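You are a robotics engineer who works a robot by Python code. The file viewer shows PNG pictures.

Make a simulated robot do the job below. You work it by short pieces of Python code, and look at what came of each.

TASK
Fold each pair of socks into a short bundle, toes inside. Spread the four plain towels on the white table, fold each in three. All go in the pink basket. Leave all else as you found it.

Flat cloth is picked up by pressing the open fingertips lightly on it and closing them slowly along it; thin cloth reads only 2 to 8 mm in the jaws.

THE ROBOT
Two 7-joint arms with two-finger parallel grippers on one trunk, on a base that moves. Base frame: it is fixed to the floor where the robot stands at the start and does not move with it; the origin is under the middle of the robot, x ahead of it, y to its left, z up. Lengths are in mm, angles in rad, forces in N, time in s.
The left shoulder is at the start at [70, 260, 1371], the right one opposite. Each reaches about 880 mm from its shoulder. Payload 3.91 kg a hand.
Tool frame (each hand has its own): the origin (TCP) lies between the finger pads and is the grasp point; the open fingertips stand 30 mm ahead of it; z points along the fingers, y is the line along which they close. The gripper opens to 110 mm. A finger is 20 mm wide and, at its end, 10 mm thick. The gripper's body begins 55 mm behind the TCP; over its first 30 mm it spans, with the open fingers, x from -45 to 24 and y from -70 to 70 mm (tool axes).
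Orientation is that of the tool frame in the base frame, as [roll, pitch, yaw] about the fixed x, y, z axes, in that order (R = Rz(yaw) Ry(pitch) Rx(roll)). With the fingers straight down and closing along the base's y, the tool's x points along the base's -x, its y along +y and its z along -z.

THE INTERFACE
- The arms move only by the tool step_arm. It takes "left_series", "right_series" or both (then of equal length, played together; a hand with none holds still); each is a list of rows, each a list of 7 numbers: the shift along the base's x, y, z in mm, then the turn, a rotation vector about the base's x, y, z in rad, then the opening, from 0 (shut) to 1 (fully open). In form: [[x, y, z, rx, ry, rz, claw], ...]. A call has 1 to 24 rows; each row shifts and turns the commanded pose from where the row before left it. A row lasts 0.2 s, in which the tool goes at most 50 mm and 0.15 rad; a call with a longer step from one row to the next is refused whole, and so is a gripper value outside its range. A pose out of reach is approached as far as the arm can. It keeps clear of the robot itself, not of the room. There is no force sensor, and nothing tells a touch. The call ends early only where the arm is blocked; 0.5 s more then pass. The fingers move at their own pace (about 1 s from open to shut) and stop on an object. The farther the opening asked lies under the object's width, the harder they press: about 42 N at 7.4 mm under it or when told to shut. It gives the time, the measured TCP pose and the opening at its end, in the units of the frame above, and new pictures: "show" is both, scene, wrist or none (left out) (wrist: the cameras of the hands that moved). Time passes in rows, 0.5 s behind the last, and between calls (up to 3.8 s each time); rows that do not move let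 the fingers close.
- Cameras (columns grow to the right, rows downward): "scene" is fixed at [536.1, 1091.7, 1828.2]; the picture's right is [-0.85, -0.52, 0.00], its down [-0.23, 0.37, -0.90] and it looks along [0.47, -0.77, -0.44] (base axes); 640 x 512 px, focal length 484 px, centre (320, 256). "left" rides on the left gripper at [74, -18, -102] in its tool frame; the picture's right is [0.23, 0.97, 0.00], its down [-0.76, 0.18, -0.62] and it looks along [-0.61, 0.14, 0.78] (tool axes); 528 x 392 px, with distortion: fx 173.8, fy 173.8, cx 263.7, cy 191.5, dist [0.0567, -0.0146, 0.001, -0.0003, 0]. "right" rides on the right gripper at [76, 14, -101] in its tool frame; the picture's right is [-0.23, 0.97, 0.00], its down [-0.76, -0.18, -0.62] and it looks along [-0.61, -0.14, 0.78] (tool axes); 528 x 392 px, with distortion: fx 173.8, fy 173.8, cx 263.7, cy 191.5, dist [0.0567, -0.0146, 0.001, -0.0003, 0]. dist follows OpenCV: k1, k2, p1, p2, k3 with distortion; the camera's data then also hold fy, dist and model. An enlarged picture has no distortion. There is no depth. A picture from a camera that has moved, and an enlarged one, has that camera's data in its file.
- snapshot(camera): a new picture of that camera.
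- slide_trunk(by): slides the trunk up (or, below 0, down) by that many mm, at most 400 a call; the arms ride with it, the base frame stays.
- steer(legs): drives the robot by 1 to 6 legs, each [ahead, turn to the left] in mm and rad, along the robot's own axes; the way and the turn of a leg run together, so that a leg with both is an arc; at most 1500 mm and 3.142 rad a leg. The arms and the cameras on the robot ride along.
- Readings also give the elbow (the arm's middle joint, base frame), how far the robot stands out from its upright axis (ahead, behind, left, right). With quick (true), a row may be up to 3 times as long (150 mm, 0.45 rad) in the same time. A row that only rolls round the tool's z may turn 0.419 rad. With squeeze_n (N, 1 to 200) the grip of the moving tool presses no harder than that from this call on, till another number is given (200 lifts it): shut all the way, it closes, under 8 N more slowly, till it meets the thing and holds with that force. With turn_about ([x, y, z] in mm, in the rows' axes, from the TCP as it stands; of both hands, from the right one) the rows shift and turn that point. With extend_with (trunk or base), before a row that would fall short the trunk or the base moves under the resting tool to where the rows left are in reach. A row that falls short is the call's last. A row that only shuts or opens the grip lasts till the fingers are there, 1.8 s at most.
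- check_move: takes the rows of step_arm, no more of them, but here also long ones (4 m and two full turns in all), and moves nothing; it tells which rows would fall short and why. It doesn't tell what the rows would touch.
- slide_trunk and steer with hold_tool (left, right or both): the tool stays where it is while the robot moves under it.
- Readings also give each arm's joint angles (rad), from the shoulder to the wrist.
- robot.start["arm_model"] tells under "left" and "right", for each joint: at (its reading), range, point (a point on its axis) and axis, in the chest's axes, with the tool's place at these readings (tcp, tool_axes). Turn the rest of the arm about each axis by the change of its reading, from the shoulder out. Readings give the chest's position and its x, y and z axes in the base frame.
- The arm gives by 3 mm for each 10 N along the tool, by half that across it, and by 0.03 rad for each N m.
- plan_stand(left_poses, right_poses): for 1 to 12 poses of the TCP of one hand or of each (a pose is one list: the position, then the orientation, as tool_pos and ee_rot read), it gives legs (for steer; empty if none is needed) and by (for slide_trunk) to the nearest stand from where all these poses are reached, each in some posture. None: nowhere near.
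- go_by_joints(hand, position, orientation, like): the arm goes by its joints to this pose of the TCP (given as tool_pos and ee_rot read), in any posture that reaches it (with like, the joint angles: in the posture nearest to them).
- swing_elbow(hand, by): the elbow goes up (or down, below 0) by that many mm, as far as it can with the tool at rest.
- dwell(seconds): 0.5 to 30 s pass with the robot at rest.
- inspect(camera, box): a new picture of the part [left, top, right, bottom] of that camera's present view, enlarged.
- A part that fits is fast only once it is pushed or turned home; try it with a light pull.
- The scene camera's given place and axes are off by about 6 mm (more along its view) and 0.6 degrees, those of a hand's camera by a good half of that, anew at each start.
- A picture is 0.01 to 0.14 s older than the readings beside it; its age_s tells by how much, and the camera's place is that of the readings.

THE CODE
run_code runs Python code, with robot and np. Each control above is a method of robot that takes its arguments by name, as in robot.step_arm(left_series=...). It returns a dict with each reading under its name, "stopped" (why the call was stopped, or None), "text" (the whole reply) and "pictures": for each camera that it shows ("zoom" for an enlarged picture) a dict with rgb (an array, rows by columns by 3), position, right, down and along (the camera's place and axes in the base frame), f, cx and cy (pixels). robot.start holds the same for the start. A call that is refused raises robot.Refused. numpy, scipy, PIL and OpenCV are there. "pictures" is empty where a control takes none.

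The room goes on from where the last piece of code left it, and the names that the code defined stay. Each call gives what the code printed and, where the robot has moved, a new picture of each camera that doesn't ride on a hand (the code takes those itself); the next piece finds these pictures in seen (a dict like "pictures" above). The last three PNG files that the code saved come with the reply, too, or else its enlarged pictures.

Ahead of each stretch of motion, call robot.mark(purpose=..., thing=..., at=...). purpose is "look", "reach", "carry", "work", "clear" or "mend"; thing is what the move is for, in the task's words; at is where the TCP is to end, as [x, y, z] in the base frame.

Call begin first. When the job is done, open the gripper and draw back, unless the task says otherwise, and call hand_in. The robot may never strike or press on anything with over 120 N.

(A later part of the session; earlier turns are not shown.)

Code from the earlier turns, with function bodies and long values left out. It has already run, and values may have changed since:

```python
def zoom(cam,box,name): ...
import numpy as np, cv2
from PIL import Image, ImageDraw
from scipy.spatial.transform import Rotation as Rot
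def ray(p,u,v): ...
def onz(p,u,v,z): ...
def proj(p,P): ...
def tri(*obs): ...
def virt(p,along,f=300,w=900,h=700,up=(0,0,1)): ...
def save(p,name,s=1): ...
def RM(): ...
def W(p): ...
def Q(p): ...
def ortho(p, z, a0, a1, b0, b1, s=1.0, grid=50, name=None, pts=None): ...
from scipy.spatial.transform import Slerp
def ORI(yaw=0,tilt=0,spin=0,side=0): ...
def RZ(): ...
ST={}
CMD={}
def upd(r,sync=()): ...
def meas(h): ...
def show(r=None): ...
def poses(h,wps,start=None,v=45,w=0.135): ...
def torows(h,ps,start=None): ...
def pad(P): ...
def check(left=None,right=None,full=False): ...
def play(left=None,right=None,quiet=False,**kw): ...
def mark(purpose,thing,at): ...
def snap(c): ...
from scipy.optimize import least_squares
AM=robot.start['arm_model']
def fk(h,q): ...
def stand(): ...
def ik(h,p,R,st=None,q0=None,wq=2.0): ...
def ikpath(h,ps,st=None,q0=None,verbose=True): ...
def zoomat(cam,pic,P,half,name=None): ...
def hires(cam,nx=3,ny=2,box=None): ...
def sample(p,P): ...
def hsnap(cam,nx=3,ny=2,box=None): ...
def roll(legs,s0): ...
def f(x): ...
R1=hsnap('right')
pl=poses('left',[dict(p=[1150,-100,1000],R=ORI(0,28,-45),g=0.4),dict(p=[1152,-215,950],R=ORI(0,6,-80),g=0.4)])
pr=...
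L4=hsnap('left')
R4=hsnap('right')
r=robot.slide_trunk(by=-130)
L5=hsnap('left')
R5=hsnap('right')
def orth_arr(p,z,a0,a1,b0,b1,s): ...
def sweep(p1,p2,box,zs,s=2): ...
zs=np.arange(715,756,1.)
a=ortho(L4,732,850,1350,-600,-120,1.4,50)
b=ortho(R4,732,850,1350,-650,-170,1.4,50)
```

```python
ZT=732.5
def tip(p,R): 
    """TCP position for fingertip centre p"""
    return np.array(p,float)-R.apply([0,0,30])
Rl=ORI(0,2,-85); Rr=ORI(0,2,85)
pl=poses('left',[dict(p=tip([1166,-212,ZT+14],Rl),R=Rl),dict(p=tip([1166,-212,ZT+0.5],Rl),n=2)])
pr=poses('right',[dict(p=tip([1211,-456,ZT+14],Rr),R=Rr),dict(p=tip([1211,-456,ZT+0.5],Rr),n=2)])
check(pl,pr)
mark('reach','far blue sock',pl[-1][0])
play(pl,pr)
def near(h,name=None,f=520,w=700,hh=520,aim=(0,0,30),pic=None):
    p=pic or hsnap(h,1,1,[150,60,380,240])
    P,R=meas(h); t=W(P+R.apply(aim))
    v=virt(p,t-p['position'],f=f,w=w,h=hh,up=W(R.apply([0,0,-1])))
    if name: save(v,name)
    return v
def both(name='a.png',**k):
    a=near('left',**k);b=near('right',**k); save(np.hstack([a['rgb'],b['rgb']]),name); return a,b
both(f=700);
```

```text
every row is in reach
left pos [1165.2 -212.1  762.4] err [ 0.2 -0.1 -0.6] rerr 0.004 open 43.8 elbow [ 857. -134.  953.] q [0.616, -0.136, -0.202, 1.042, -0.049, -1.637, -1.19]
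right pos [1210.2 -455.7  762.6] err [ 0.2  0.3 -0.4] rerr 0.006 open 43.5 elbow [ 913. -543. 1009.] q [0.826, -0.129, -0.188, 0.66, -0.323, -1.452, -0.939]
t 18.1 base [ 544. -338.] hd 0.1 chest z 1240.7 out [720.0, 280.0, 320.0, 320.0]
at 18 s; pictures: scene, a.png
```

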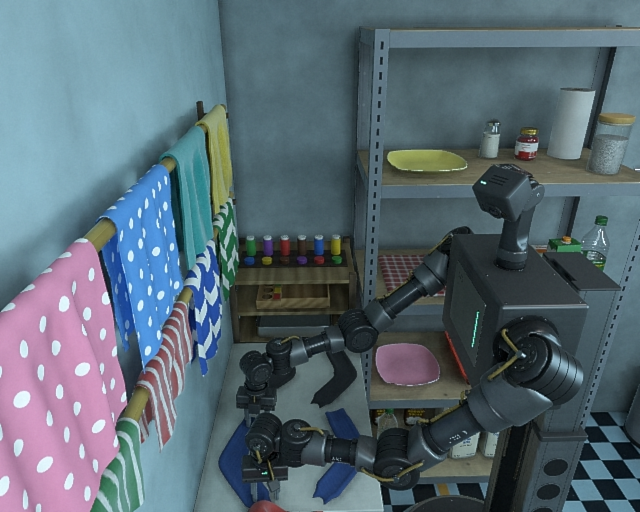

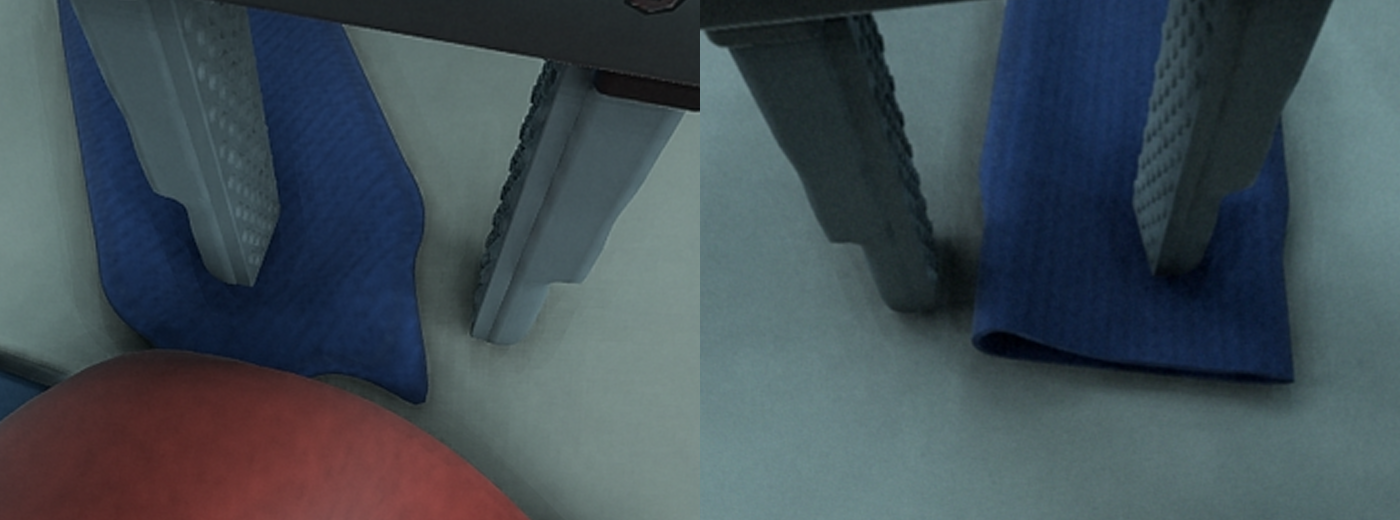

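```python
def rel(h,d,**k): return dict(p=CMD[h][0]+np.array(d,float),**k)
pl=poses('left',[rel('left',[0,0,-2],n=1),dict(g=0.0,ramp=True,n=7),dict(n=1)])
pr=poses('right',[rel('right',[0,0,-2],n=1),dict(g=0.0,ramp=True,n=7),dict(n=1)])
play(pl,pr)
both(f=700);
```

```text
left pos [1164.8 -212.1  762.2] err [-0.1 -0.1  1.2] rerr 0.007 open 2.9 elbow [ 857. -134.  952.] q [0.614, -0.134, -0.204, 1.042, -0.054, -1.634, -1.194]
right pos [1210.  -455.8  762.3] err [0.1 0.2 1.3] rerr 0.005 open 2.9 elbow [ 913. -543. 1009.] q [0.826, -0.129, -0.188, 0.654, -0.321, -1.447, -0.939]
t 26.2 base [ 544. -338.] hd 0.1 chest z 1240.7 out [720.0, 280.0, 320.0, 320.0]
at 26 s; pictures: scene, a.png
```

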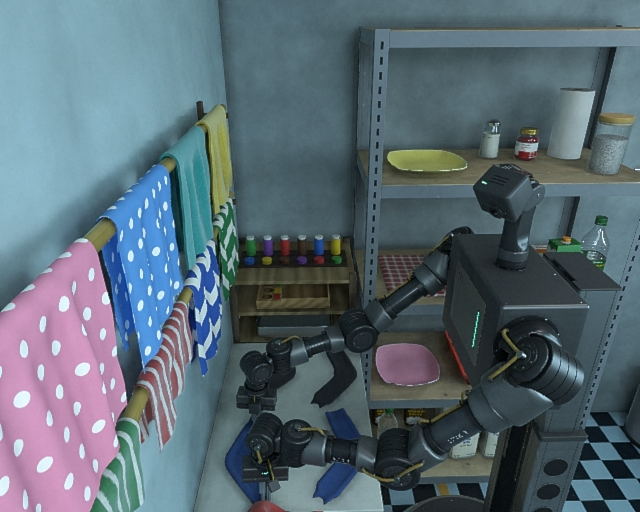

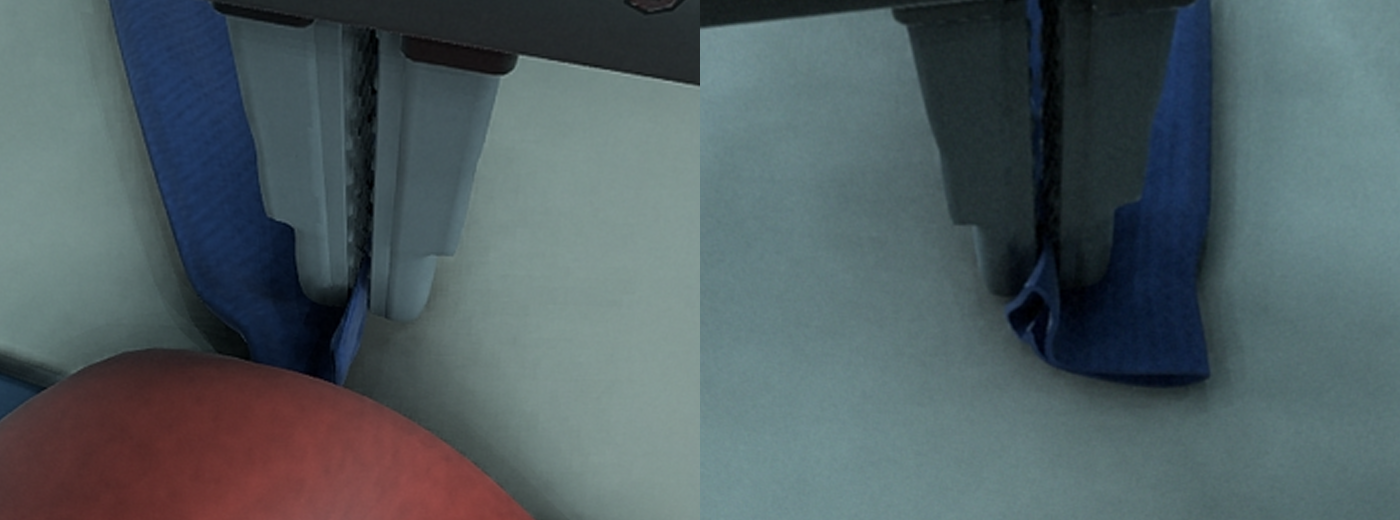

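```python
for tz in (1240,1310,1370):
    st=(544,-338,0,tz)
    for h,p,R in [('left',[925,-245,885],ORI(0,0,-90)),('right',[888,-490,885],ORI(0,0,90)),('left',[1018,-234,770],ORI(0,0,-100)),('right',[981,-480,770],ORI(0,0,100))]:
        q,e,el,wr=ik(h,p,R,st); print(tz,h,p,'e %.1f'%e,q.round(2),el.round())
```

```text
1240 left [925, -245, 885] e 64.6 [ 0.04 -0.02 -0.49  2.21  0.   -1.98 -1.08] [654. -99. 863.]
1240 right [888, -490, 885] e 64.3 [-0.2  -0.37  0.06  2.4  -0.58 -1.98 -1.24] [ 575. -463.  888.]
1240 left [1018, -234, 770] e 0.0 [ 0.25 -0.13 -0.29  1.64 -0.14 -1.92 -1.3 ] [ 734. -135.  884.]
1240 right [981, -480, 770] e 0.0 [ 0.13 -0.17 -0.09  1.8  -0.42 -1.97 -1.25] [ 691. -530.  875.]
1310 left [925, -245, 885] e 26.3 [ 0.04 -0.02 -0.49  2.04  0.   -1.98 -1.08] [ 658. -101.  934.]
1310 right [888, -490, 885] e 27.9 [-0.11  0.04 -0.37  2.21 -0.01 -1.98 -1.19] [ 603. -601.  931.]
1310 left [1018, -234, 770] e 0.0 [ 0.23 -0.1  -0.31  1.45 -0.16 -1.7  -1.27] [ 728. -124.  951.]
1310 right [981, -480, 770] e 0.0 [ 0.12 -0.1  -0.12  1.6  -0.51 -1.75 -1.11] [ 688. -555.  940.]
1370 left [925, -245, 885] e 0.0 [ 0.04 -0.05 -0.45  1.88 -0.07 -1.93 -1.05] [ 657. -110.  994.]
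1370 right [888, -490, 885] e 0.0 [-0.12 -0.1  -0.18  2.04 -0.33 -1.95 -1.1 ] [ 598. -555.  993.]
1370 left [1018, -234, 770] e 0.0 [ 0.25 -0.08 -0.34  1.24 -0.14 -1.5  -1.25] [ 734. -119. 1012.]
1370 right [981, -480, 770] e 0.0 [ 0.15 -0.02 -0.23  1.39 -0.53 -1.54 -0.99] [ 700. -585. 1000.]
at 26 s; pictures: none, as the robot has not moved
```

```python
mark('carry','far blue sock',[1018,-234,775])
r=robot.slide_trunk(by=130); upd(r,sync=('left','right'))
CMD['left'][2]=0.;CMD['right'][2]=0.
Rl=ORI(0,0,-92); Rr=ORI(0,0,96)
pl=poses('left',[dict(p=[928,-248,888],R=Rl,n=9)])
pr=poses('right',[dict(p=[895,-493,888],R=Rr,n=9)])
r=check(pl,pr)
if 'every row' in r['text']: play(pl,pr)
def side(box=[190,330,420,512],name='b.png'):
    p=robot.inspect(camera='scene',box=box)['pictures']['zoom']; save(p,name,1.5); return p
both(f=400); side();
```

```text
every row is in reach
left pos [ 926.6 -248.1  889.2] err [-1.4 -0.1  1.2] rerr 0.010 open 2.9 elbow [ 657. -115.  995.] q [0.035, -0.063, -0.443, 1.887, -0.101, -1.941, -1.063]
right pos [ 893.4 -492.4  888.5] err [-1.6  0.6  0.5] rerr 0.009 open 2.9 elbow [ 601. -536.  997.] q [-0.127, -0.159, -0.094, 2.044, -0.449, -1.96, -1.175]
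t 31.5 base [ 544. -338.] hd 0.1 chest z 1370.9 out [440.0, 280.0, 320.0, 320.0]
at 32 s; pictures: scene, a.png, b.png
```

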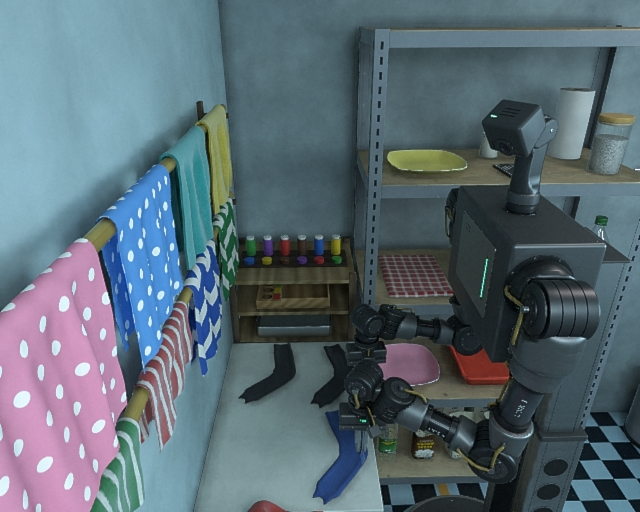

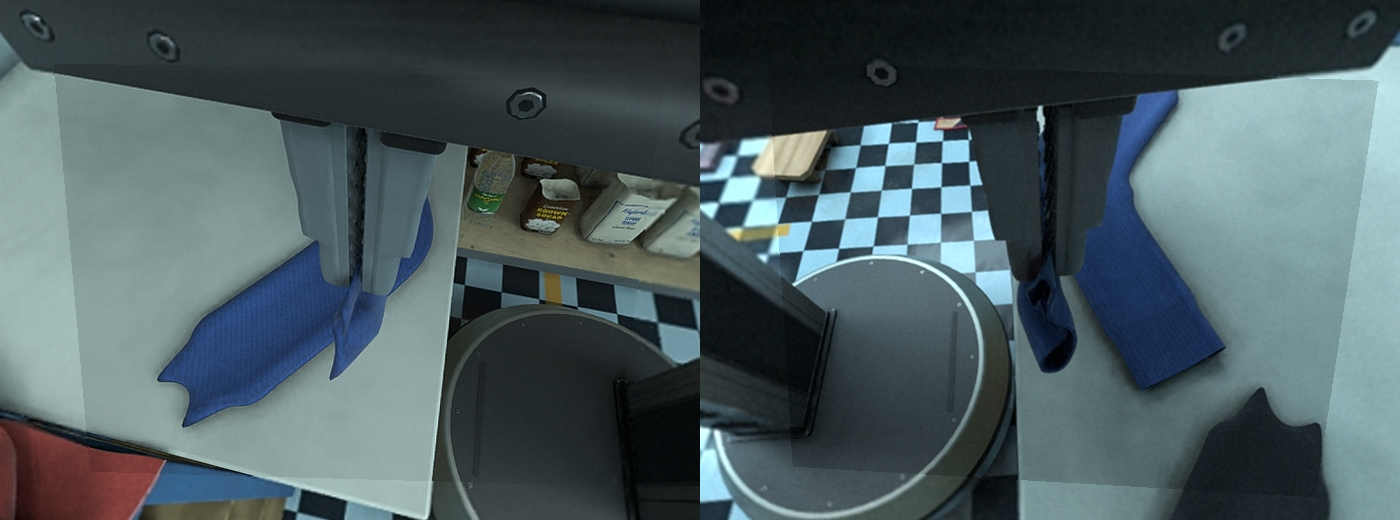

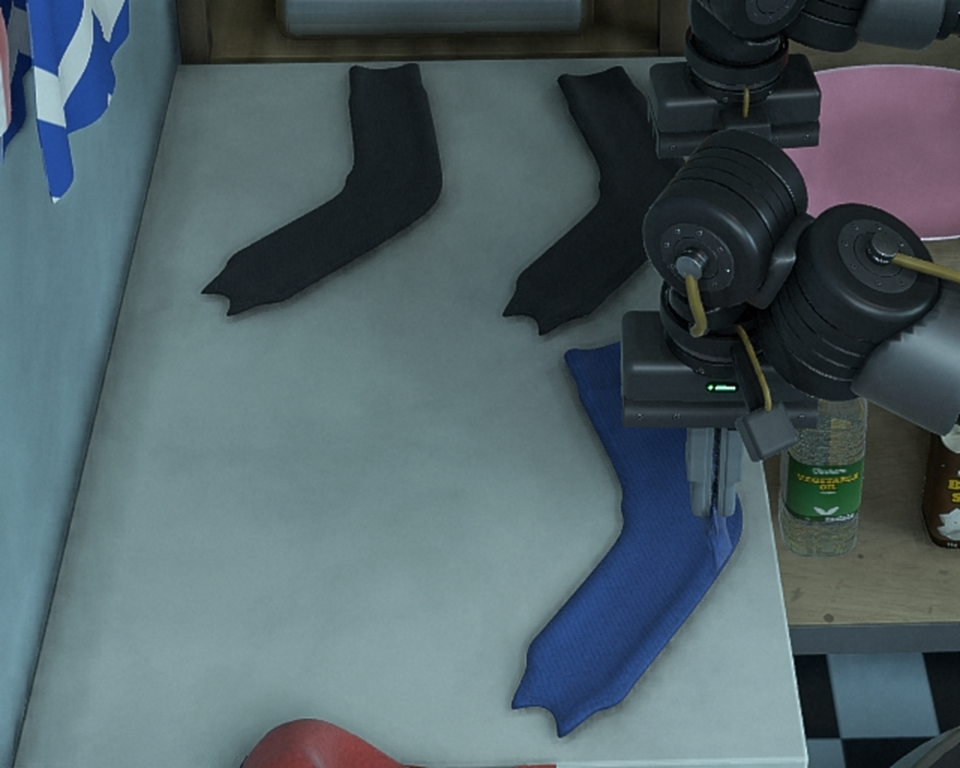

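```python
pl=poses('left',[dict(p=[916,-246,876],n=1),dict(p=[936,-243,856],R=ORI(0,-3,-95),n=2),dict(p=[975,-238,818],R=ORI(0,-10,-100),n=3),dict(p=tip([1016,-234,750],ORI(0,-18,-105)),R=ORI(0,-18,-105),n=3)])
pr=poses('right',[dict(p=[882,-491,876],n=1),dict(p=[901,-489,856],R=ORI(0,-3,97),n=2),dict(p=[940,-484,818],R=ORI(0,-10,100),n=3),dict(p=tip([981,-480,750],ORI(0,-18,102)),R=ORI(0,-18,102),n=3)])
r=check(pl,pr)
if 'every row' in r['text']:
    play(pl,pr); both(f=400); side();
```

```text
left hand would fall short: row 7, 8, 9 (row 7: the arm would meet the robot's body; short by 9.0 mm and 0.017 rad; another posture of the arm reaches the last pose; with extend_with the robot looks for a place from which the rows are in reach)
at 32 s; pictures: scene
```

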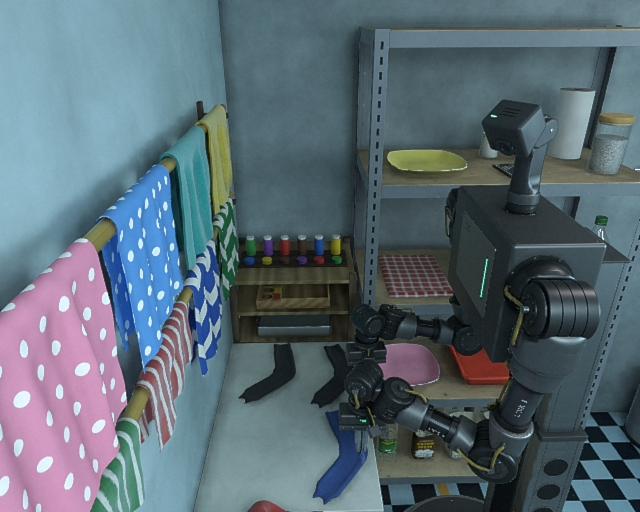

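```python
for tl in (-12,-8,-4,0):
    pl=poses('left',[dict(p=[916,-246,876],n=1),dict(p=[936,-243,856],R=ORI(0,0,-95),n=2),dict(p=[975,-238,818],R=ORI(0,tl/2,-100),n=3),dict(p=tip([1016,-234,750],ORI(0,tl,-105)),R=ORI(0,tl,-105),n=3)])
    r=check(pl,pr)
    if 'every row' in r['text']:
        print(tl); play(pl,pr); both(f=400); side(); break
```

```text
every row is in reach
-12
left pos [1019.9 -233.7  779.6] err [-2.4  0.3  0.3] rerr 0.007 open 2.6 elbow [ 770. -141. 1029.] q [0.34, -0.152, -0.206, 1.094, -0.19, -1.663, -1.386]
right pos [ 989.1 -479.8  779.1] err [-1.2  0.2  0.6] rerr 0.006 open 2.9 elbow [ 753. -544. 1020.] q [0.286, -0.138, -0.051, 1.166, -0.408, -1.787, -1.258]
t 34.1 base [ 544. -338.] hd 0.1 chest z 1370.9 out [570.0, 280.0, 320.0, 320.0]
at 34 s; pictures: scene, a.png, b.png
```

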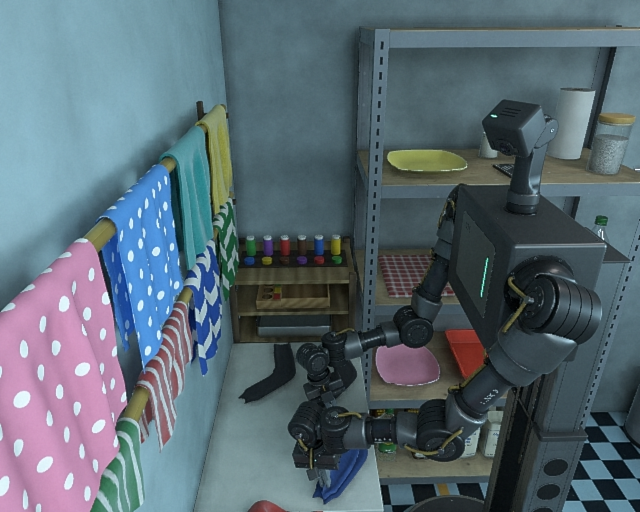

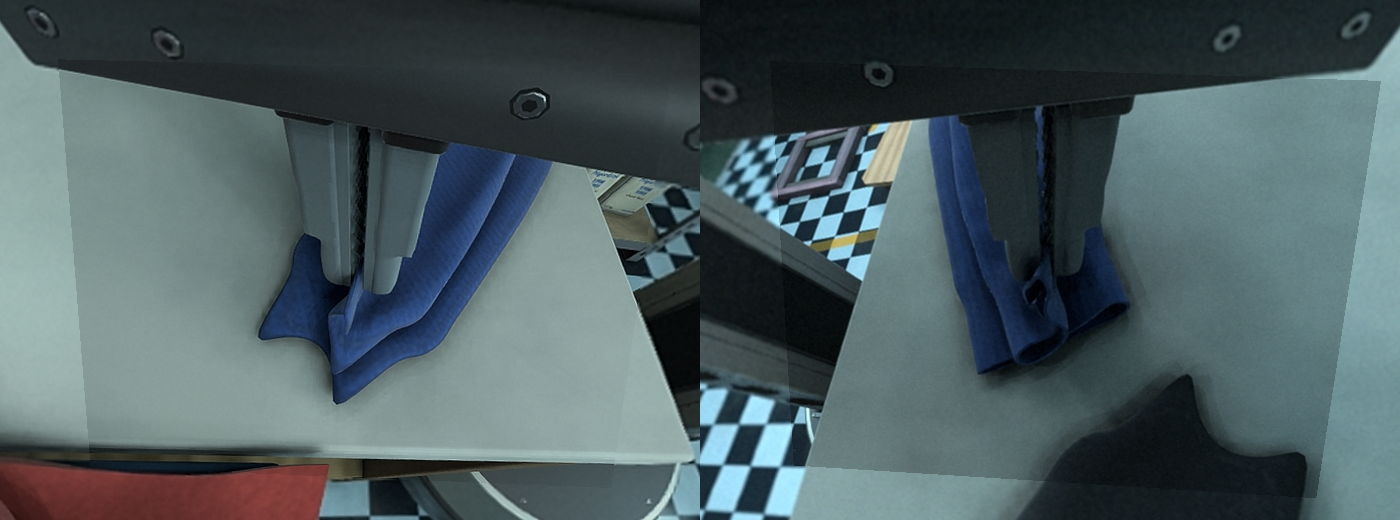

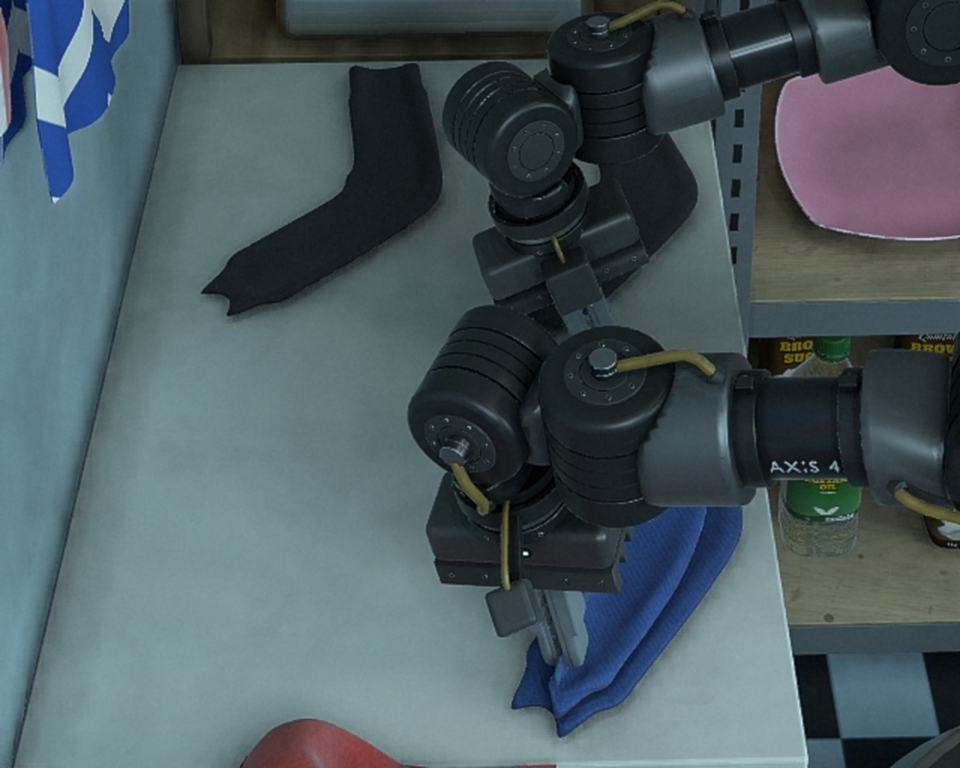

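```python
pl=poses('left',[rel('left',[2,0,2],g=0.15,n=1),rel('left',[4,0,4],g=0.3,n=2),rel('left',[8,0,30],g=0.3,n=2),dict(p=[1010,-225,880],R=ORI(0,0,-115),g=0.75,n=3)])
pr=poses('right',[rel('right',[2,0,2],g=0.15,n=1),rel('right',[4,0,4],g=0.3,n=2),rel('right',[8,0,30],g=0.3,n=2),dict(p=[985,-500,880],R=ORI(0,0,102),g=0.75,n=3)])
r=check(pl,pr)
mark('clear','far blue sock',pl[-1][0])
if 'every row' in r['text']: play(pl,pr)
def top2(z=740,a0=850,a1=1120,b0=-580,b1=-160,s=2,name='a.png',g=25):
    global PL,PR
    PL=hsnap('left');PR=hsnap('right')
    a=ortho(PL,z,a0,a1,b0,b1,s,g);b=ortho(PR,z,a0,a1,b0,b1,s,g)
    Image.fromarray(np.vstack([a,b])).save(name)
top2(); side();
```

```text
left hand would fall short: row 6, 7, 8 (row 6: the arm would meet the robot's body; short by 25.0 mm and 0.087 rad; another posture of the arm reaches the last pose; with extend_with the robot looks for a place from which the rows are in reach)
at 34 s; pictures: scene, a.png, b.png
```

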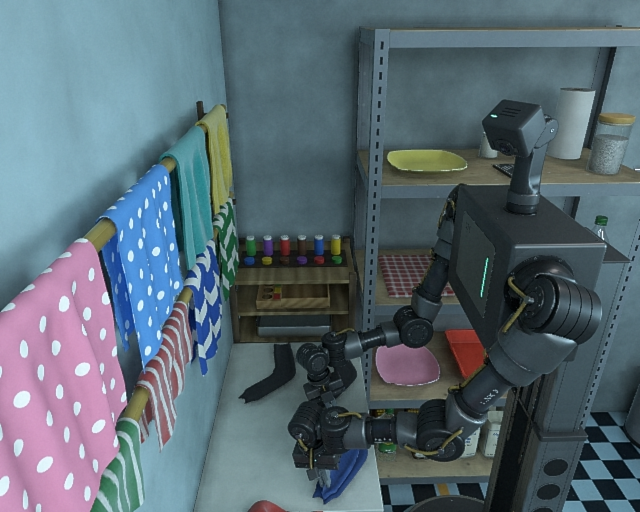

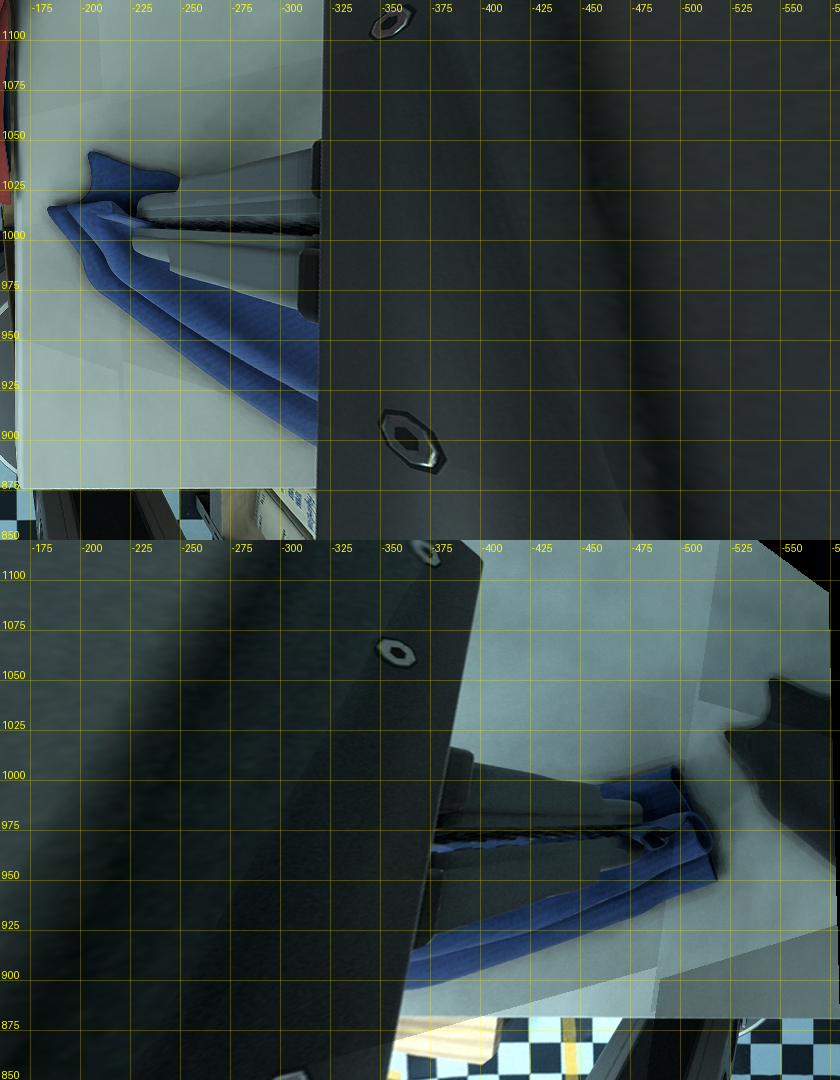

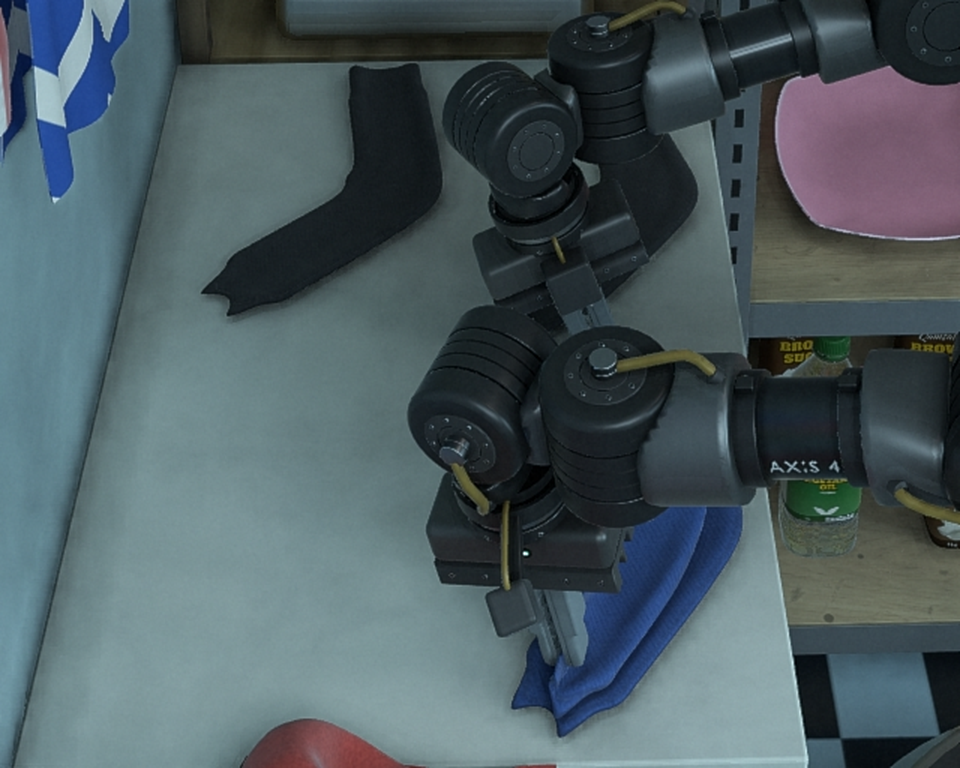

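```python
r=robot.swing_elbow(hand='left',by=45); upd(r); show(r)
r=check(pl,pr)
if 'every row' in r['text']: 
    play(pl,pr); top2(); side();
```

```text
left pos [1020.3 -233.9  779.9] err [-1.9  0.1  0.6] rerr 0.009 open 2.6 elbow [ 848. -107. 1070.] q [0.579, -0.052, -0.309, 0.74, -1.265, -1.379, -0.309]
right pos [ 988.7 -479.9  779.2] err [-1.5  0.1  0.7] rerr 0.006 open 2.9 elbow [ 752. -545. 1019.] q [0.284, -0.14, -0.049, 1.173, -0.408, -1.791, -1.258]
t 35.9 base [ 544. -338.] hd 0.1 chest z 1369.8 out [560.0, 280.0, 320.0, 320.0]
left hand would fall short: row 6, 7, 8 (row 6: the arm would meet the robot's body; short by 6.0 mm and 0.017 rad; another posture of the arm reaches the last pose; with extend_with the robot looks for a place from which the rows are in reach)
at 36 s; pictures: scene
```

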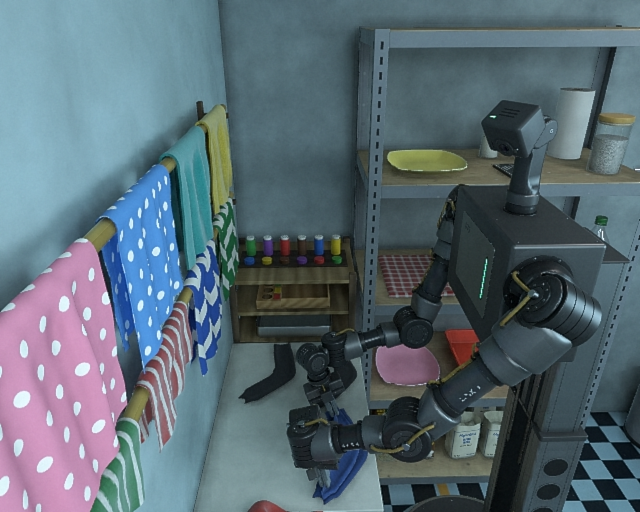

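```python
def ik5(h,p,R,q5,st=None,q0=None):
    a,b,hd,z=st or stand(); C=Rot.from_euler('z',hd,degrees=True)
    pc=C.inv().apply(np.array(p,float)-[a,b,z]); Rc=(C.inv()*R).as_matrix()
    rg=np.array(AM[h]['range']); q0=np.clip(np.array(q0 if q0 is not None else ST[h+'_joint angles'],float),rg[:,0]+.031,rg[:,1]-.031)
    def f(q):
        P,M,_=fk(h,q); return np.r_[P-pc,200*Rot.from_matrix(M@Rc.T).as_rotvec(),100*(q[4]-q5),0.1*(q-q0)]
    s=least_squares(f,q0,bounds=(rg[:,0]+.03,rg[:,1]-.03)); e=f(s.x); pts=fk(h,s.x)[2]
    return s.x,np.linalg.norm(e[:6]),C.apply(pts[3])+[a,b,z]
def family(h,p,R,st=None,q0=None):
    for q5 in np.arange(-1.2,1.3,0.3):
        q,e,el=ik5(h,p,R,q5,st,q0); print('  e %.1f'%e,q.round(2),el.round())
for p,R in [(CMD['left'][0],CMD['left'][1]),([1010,-225,880],ORI(0,0,-115)),([930,-380,790],ORI(0,0,-115)),([930,-380,790],ORI(0,0,-90,-40))]:
    print(np.round(p)); family('left',p,R,q0=[.3,0,-.3,1.3,0,-1.6,-1.3])
```

```text
[1022. -234.  779.]
  e 0.0 [ 0.55 -0.07 -0.25  0.76 -1.2  -1.44 -0.41] [ 841. -111. 1065.]
  e 0.0 [ 0.44 -0.12 -0.12  0.93 -0.9  -1.6  -0.77] [ 806. -127. 1044.]
  e 0.0 [ 0.39 -0.14 -0.13  1.02 -0.6  -1.64 -1.05] [ 786. -135. 1035.]
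  e 0.0 [ 0.35 -0.15 -0.18  1.07 -0.3  -1.66 -1.3 ] [ 775. -140. 1031.]
  e 0.0 [ 0.34 -0.16 -0.25  1.09 -0.   -1.66 -1.54] [ 771. -145. 1029.]
  e 0.0 [ 0.35 -0.17 -0.31  1.07  0.3  -1.66 -1.78] [ 772. -151. 1031.]
  e 0.0 [ 0.37 -0.19 -0.35  1.02  0.6  -1.64 -2.04] [ 779. -160. 1037.]
  e 0.0 [ 0.42 -0.23 -0.35  0.93  0.9  -1.6  -2.32] [ 791. -176. 1047.]
  e 0.0 [ 0.5  -0.33 -0.19  0.76  1.2  -1.44 -2.67] [ 813. -206. 1071.]
[1010 -225  880]
  e 1.6 [ 0.27 -0.34  0.22  1.53 -1.19 -1.98 -0.98] [ 741. -198. 1032.]
  e 0.0 [ 0.23 -0.27  0.07  1.58 -0.9  -1.93 -1.15] [ 730. -177. 1021.]
  e 0.0 [ 0.21 -0.2  -0.08  1.62 -0.6  -1.89 -1.31] [ 723. -156. 1014.]
  e 0.0 [ 0.2  -0.14 -0.22  1.64 -0.3  -1.88 -1.48] [ 721. -137. 1009.]
  e 0.0 [ 0.21 -0.08 -0.35  1.65 -0.   -1.87 -1.65] [ 724. -119. 1008.]
  e 0.0 [ 0.24 -0.03 -0.48  1.64  0.3  -1.88 -1.82] [ 733. -102. 1009.]
  e 0.0 [ 0.29  0.02 -0.62  1.62  0.6  -1.89 -1.99] [ 748.  -89. 1014.]
  e 0.0 [ 0.35  0.06 -0.76  1.58  0.9  -1.93 -2.16] [ 767.  -78. 1021.]
  e 1.5 [ 0.42  0.09 -0.91  1.53  1.19 -1.98 -2.32] [ 789.  -70. 1032.]
[ 930 -380  790]
  e 0.0 [ 0.4  -0.16 -0.75  1.1  -1.2  -1.4  -0.07] [ 784. -159. 1039.]
  e 0.0 [ 0.29 -0.17 -0.65  1.2  -0.9  -1.52 -0.44] [ 747. -162. 1023.]
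  e 0.0 [ 0.23 -0.17 -0.66  1.27 -0.6  -1.55 -0.73] [ 726. -161. 1016.]
  e 0.0 [ 0.2  -0.17 -0.7   1.3  -0.3  -1.57 -0.99] [ 714. -162. 1013.]
  e 0.0 [ 0.18 -0.18 -0.75  1.31 -0.   -1.57 -1.24] [ 707. -165. 1012.]
  e 0.0 [ 0.18 -0.19 -0.8   1.3   0.3  -1.57 -1.49] [ 704. -172. 1013.]
  e 0.0 [ 0.18 -0.22 -0.84  1.27  0.6  -1.55 -1.75] [ 704. -185. 1016.]
  e 0.0 [ 0.19 -0.28 -0.84  1.2   0.9  -1.52 -2.04] [ 705. -205. 1023.]
  e 1.8 [ 0.19 -0.37 -0.76  1.12  1.19 -1.43 -2.37] [ 704. -235. 1036.]
[ 930 -380  790]
  e 3.0 [ 0.1  -0.22 -0.01  1.25 -1.17 -1.04 -0.43] [ 685. -160. 1005.]
  e 8.5 [ 0.03 -0.37  0.17  1.3  -0.96 -1.21 -0.81] [ 659. -211. 1017.]
  e 23.1 [-0.01 -0.37  0.07  1.35 -0.75 -1.2  -0.92] [ 643. -214. 1016.]
  e 37.7 [-0.06 -0.37 -0.04  1.41 -0.51 -1.22 -1.05] [ 627. -217. 1017.]
  e 51.4 [-0.09 -0.37 -0.15  1.46 -0.23 -1.27 -1.21] [ 616. -220. 1018.]
  e 63.6 [-0.1  -0.37 -0.26  1.51  0.08 -1.34 -1.41] [ 613. -223. 1019.]
  e 73.9 [-0.07 -0.37 -0.35  1.54  0.44 -1.46 -1.68] [ 622. -226. 1020.]
  e 78.8 [ 0.02 -0.37 -0.37  1.53  0.92 -1.67 -2.14] [ 652. -226. 1022.]
  e 72.7 [ 0.12 -0.37 -0.31  1.42  1.37 -1.84 -2.63] [ 689. -224. 1027.]
at 36 s; pictures: none, as the robot has not moved
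```

```python
import re
def firstfail(h,ps):
    r=robot.check_move(**{h+'_series':torows(h,ps)})
    m=re.search(r'\(row (\d+): ([^;]*);',r['text'])
    return (None,None) if not m else (int(m.group(1))-1,m.group(2))
for tgt,R in [([990,-200,790],ORI(0,0,100)),([900,-200,790],ORI(0,0,100)),([1080,-200,830],ORI(0,0,100)),([1080,-200,930],ORI(0,10,100)),([1150,-100,950],ORI(0,10,100)),([990,-200,790],ORI(0,0,100,-25))]:
    ps=poses('right',[dict(p=[tgt[0],-480,tgt[2]],R=R,n=6),dict(p=tgt,n=18)])
    i,why=firstfail('right',ps); o=ikpath('right',ps,verbose=False)
    if i is None: print(tgt,'ok',o[-1][0].round(2))
    else: print(tgt,why,ps[i][0].round(),o[i-1][0].round(3),o[i][0].round(3),o[i][2].round())
```

```text
[990, -200, 790] the arm would meet the robot's body [ 990. -293.  790.] [ 0.311 -0.206 -0.603  1.143 -0.224 -1.513 -0.886] [ 0.331 -0.232 -0.628  1.095 -0.208 -1.496 -0.872] [ 760. -494. 1034.]
[900, -200, 790] the arm would meet the robot's body [ 900. -293.  790.] [ 0.125 -0.123 -0.727  1.422 -0.283 -1.598 -0.724] [ 0.146 -0.146 -0.757  1.381 -0.27  -1.588 -0.705] [ 694. -522. 1006.]
[1080, -200, 830] the arm would meet the other arm [1080. -309.  830.] [ 0.521 -0.259 -0.445  0.936 -0.227 -1.51  -1.007] [ 0.544 -0.284 -0.465  0.881 -0.209 -1.486 -0.995] [ 827. -479. 1077.]
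[1080, -200, 930] the arm would meet the robot's body [1080. -309.  930.] [ 0.455 -0.222 -0.486  1.383 -0.345 -1.744 -0.875] [ 0.474 -0.239 -0.517  1.343 -0.332 -1.729 -0.852] [ 808. -494. 1058.]
[1150, -100, 950] the arm would meet the other arm [1150. -269.  950.] [ 0.693 -0.308 -0.473  1.009 -0.246 -1.606 -0.939] [ 0.726 -0.343 -0.5    0.93  -0.223 -1.571 -0.921] [ 871. -457. 1125.]
[990, -200, 790] the arm would meet the robot's body [ 990. -356.  790.] [ 0.447 -0.152 -0.885  1.006 -0.232 -1.742 -0.682] [ 0.466 -0.19  -0.9    0.948 -0.22  -1.725 -0.673] [ 800. -503. 1051.]
at 36 s; pictures: scene
```

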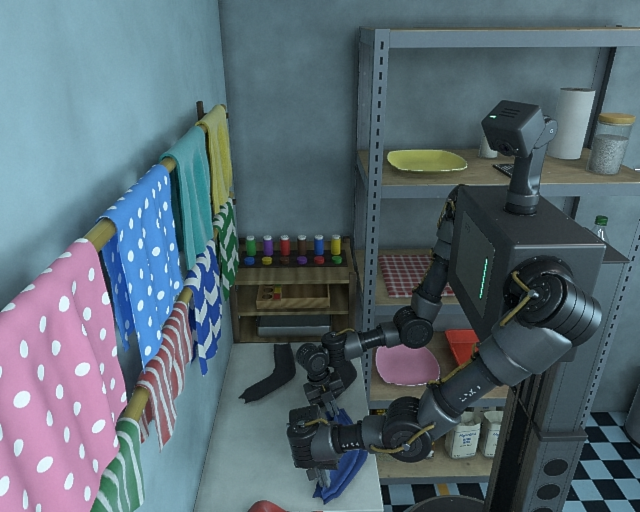

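```python
for tgt,R,g in [([1010,-225,880],ORI(0,0,-115),.3),([1020,-234,880],ORI(0,-12,-105),.3),([1020,-234,880],ORI(0,0,-105),.3),([1010,-150,880],ORI(0,0,-115),.3),([1010,-225,880],ORI(0,10,-115),.3),([1010,-225,880],ORI(0,0,-90),.3),([1000,-215,850],ORI(0,0,-123),.75),([1000,-215,820],ORI(0,0,-123),.75)]:
    ps=poses('left',[dict(p=tgt,R=R,g=g,n=12)])
    i,why=firstfail('left',ps); o=ikpath('left',ps,verbose=False)
    if i is None: print(tgt,'ok',o[-1][0].round(2))
    else: print(tgt,why,i,ps[i][0].round(),o[i-1][0].round(3),o[i][0].round(3),o[i][2].round())
```

```text
[1010, -225, 880] ok [ 0.26 -0.33  0.2   1.54 -1.15 -1.98 -1.01]
[1020, -234, 880] ok [ 0.32 -0.16 -0.26  1.44 -0.01 -1.98 -1.52]
[1020, -234, 880] ok [ 0.31 -0.34  0.21  1.47 -1.22 -1.98 -0.75]
[1010, -150, 880] ok [ 0.25 -0.29  0.35  1.64 -1.05 -1.98 -1.28]
[1010, -225, 880] ok [ 0.23 -0.28  0.15  1.6  -1.44 -1.86 -0.72]
[1010, -225, 880] ok [ 0.26 -0.33  0.2   1.54 -1.15 -1.98 -0.57]
[1000, -215, 850] ok [ 0.28 -0.31  0.28  1.42 -1.44 -1.94 -0.92]
[1000, -215, 820] ok [ 0.3  -0.16  0.06  1.3  -1.44 -1.74 -0.72]
at 36 s; pictures: scene
```

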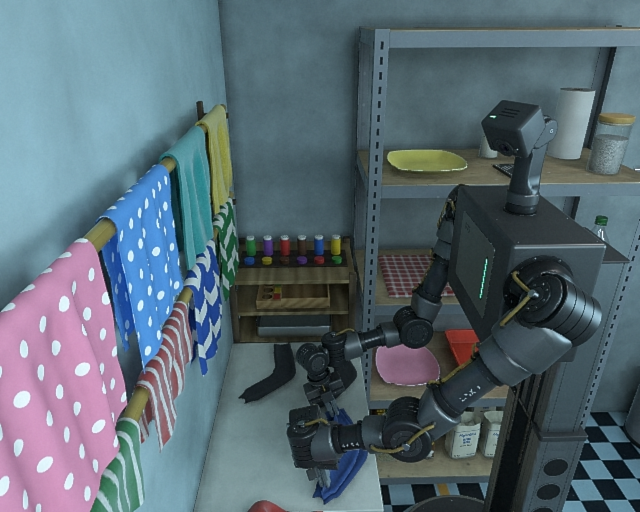

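```python
def go(pl=None,pr=None,**kw):
    r=check(pl,pr)
    if 'every row' not in r['text']: raise RuntimeError('not in reach')
    return play(pl,pr,**kw)
pl=poses('left',[rel('left',[2,0,2],g=0.15,n=1),rel('left',[4,0,4],g=0.3,n=2),dict(p=CMD['left'][0]+[4,0,26],R=ORI(0,-6,-105),g=0.3,n=2),dict(p=[1005,-215,860],R=ORI(0,0,-115),g=0.75,n=6)])
pr=poses('right',[rel('right',[2,0,2],g=0.15,n=1),rel('right',[4,0,4],g=0.3,n=2),rel('right',[8,0,30],g=0.3,n=2),dict(p=[985,-500,880],R=ORI(0,0,102),g=0.75,n=6)])
mark('clear','far blue sock',pl[-1][0])
go(pl,pr); top2(); side();
```

```text
every row is in reach
left pos [1003.6 -214.6  860.1] err [-1.4  0.4  0.1] rerr 0.002 open 82.6 elbow [ 710. -128. 1006.] q [0.171, -0.113, -0.209, 1.62, -0.302, -1.82, -1.489]
right pos [ 983.2 -499.4  880.6] err [-1.8  0.6  0.6] rerr 0.002 open 82.6 elbow [ 688. -551. 1000.] q [0.103, -0.119, -0.099, 1.782, -0.321, -1.911, -1.361]
t 41.0 base [ 544. -338.] hd 0.1 chest z 1370.2 out [520.0, 280.0, 320.0, 320.0]
at 41 s; pictures: scene, a.png, b.png
```

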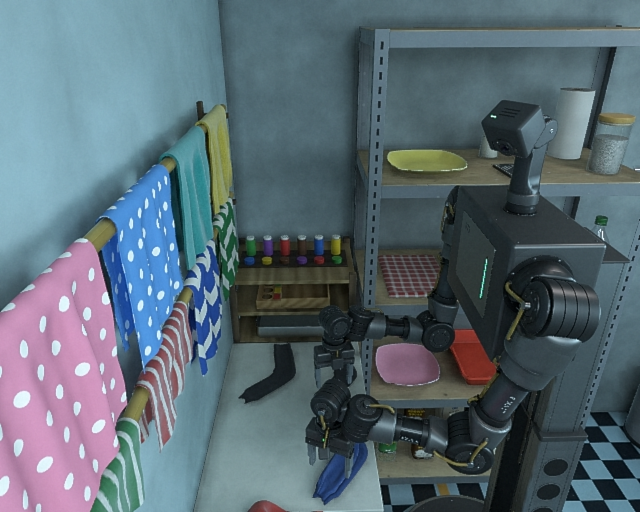

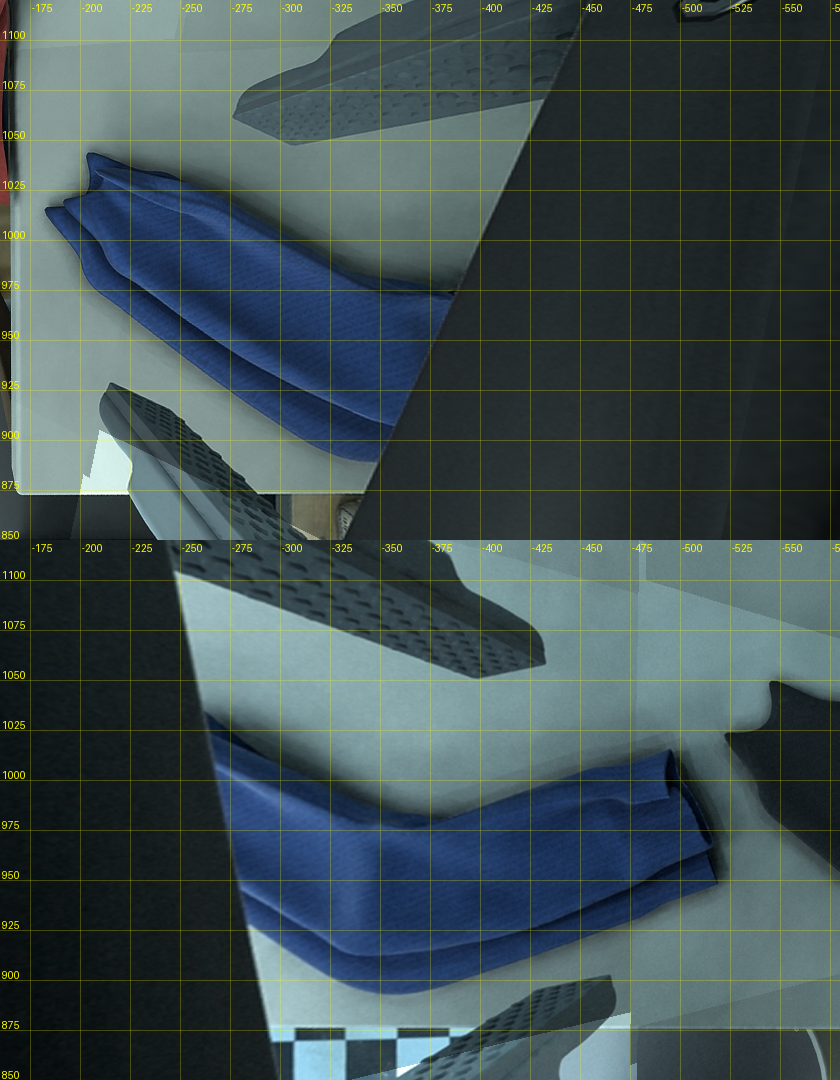

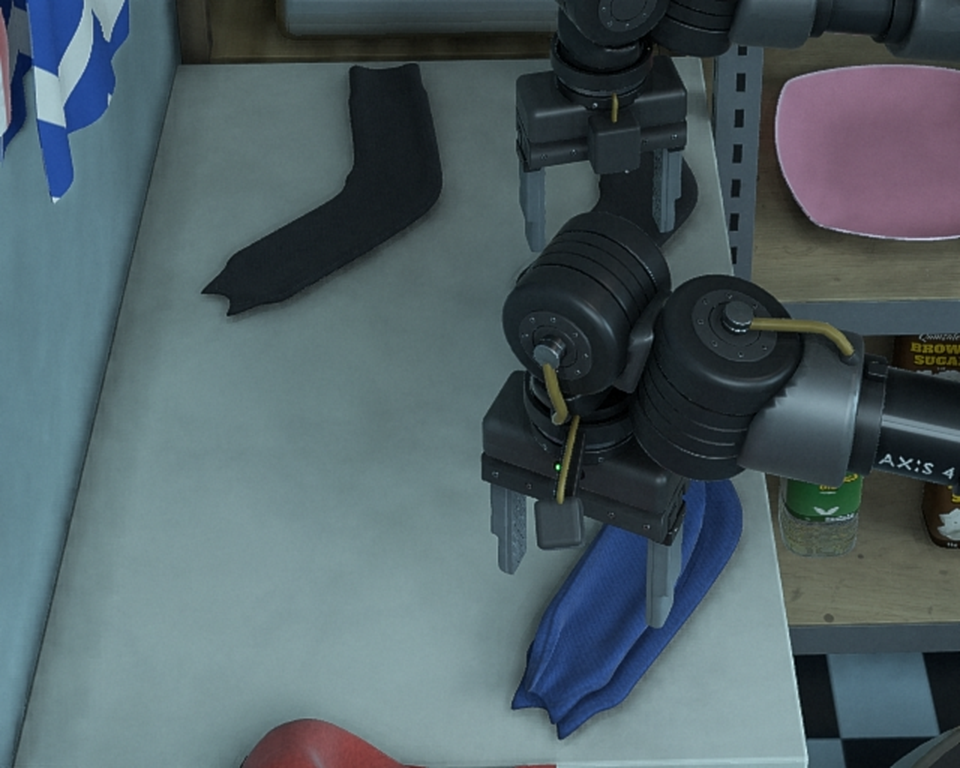

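```python
def u2(deg): return np.array([np.cos(np.radians(deg)),np.sin(np.radians(deg)),0.])
def P3(a,b,z): return np.array([a,b,z],float)
def pinch(h,c,R,op,shift=(0,0,0),R2=None,press=1.3,n=6,z=None,pre=18):
    """come down on fingertip centre c (a,b), open by op mm, and close slowly while shifting"""
    z=ZT if z is None else z
    def low(R,op):  # how far the lowest fingertip corner lies under the fingertip centre
        return -min(R.apply([sx*9,sy*(op/2+d),0])[2] for sx in(-1,1) for sy in(-1,1) for d in(0,4))
    R2=R2 or R; c=P3(c[0],c[1],z)
    w=[dict(p=tip(c+[0,0,low(R,op)+pre],R),R=R,g=op/110),dict(p=tip(c+[0,0,low(R,op)-press],R),n=2)]
    sl=Slerp([0,1],Rot.concatenate([R,R2]))
    for i in range(1,n+1):
        f=i/n; o=op*(1-f); Ri=sl(f)
        w.append(dict(p=tip(c+np.array(shift)*max(0,f-0.5/n)+[0,0,low(Ri,min(op,o+op/n))-press-0.02*i],Ri),R=Ri,g=o/110,n=1))
    w.append(dict(p=tip(c+np.array(shift)+[0,0,low(R2,4)-press],R2),n=1,g=0.)); w.append(dict(n=1))
    return w
Rl=ORI(-30,0,0,-3)
wl=pinch('left',(1020,-211),Rl,50,shift=-18*u2(60))
pl=poses('left',[dict(p=[1016,-212,815],R=ORI(-65,0),g=50/110)]+wl)
pr=poses('right',[dict(p=[1000,-580,850],R=ORI(40,10),g=50/110,n=12)])
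mark('reach','toes of the blue socks',pl[-1][0])
go(pl,pr); near('left','a.png',f=600); side();
```

```text
every row is in reach
left pos [1011.3 -225.   763.9] err [-0.5  0.2  2.4] rerr 0.006 open 6.7 elbow [ 722. -140. 1011.] q [0.206, -0.141, -0.29, 1.251, 0.284, -1.496, -0.494]
right pos [ 999.2 -579.3  850.2] err [-0.8  0.7  0.2] rerr 0.007 open 49.6 elbow [ 667. -557.  996.] q [0.051, -0.122, 0.127, 1.77, 0.03, -1.679, -0.855]
t 46.2 base [ 544. -338.] hd 0.1 chest z 1370.2 out [520.0, 280.0, 320.0, 320.0]
at 46 s; pictures: scene, a.png, b.png
```

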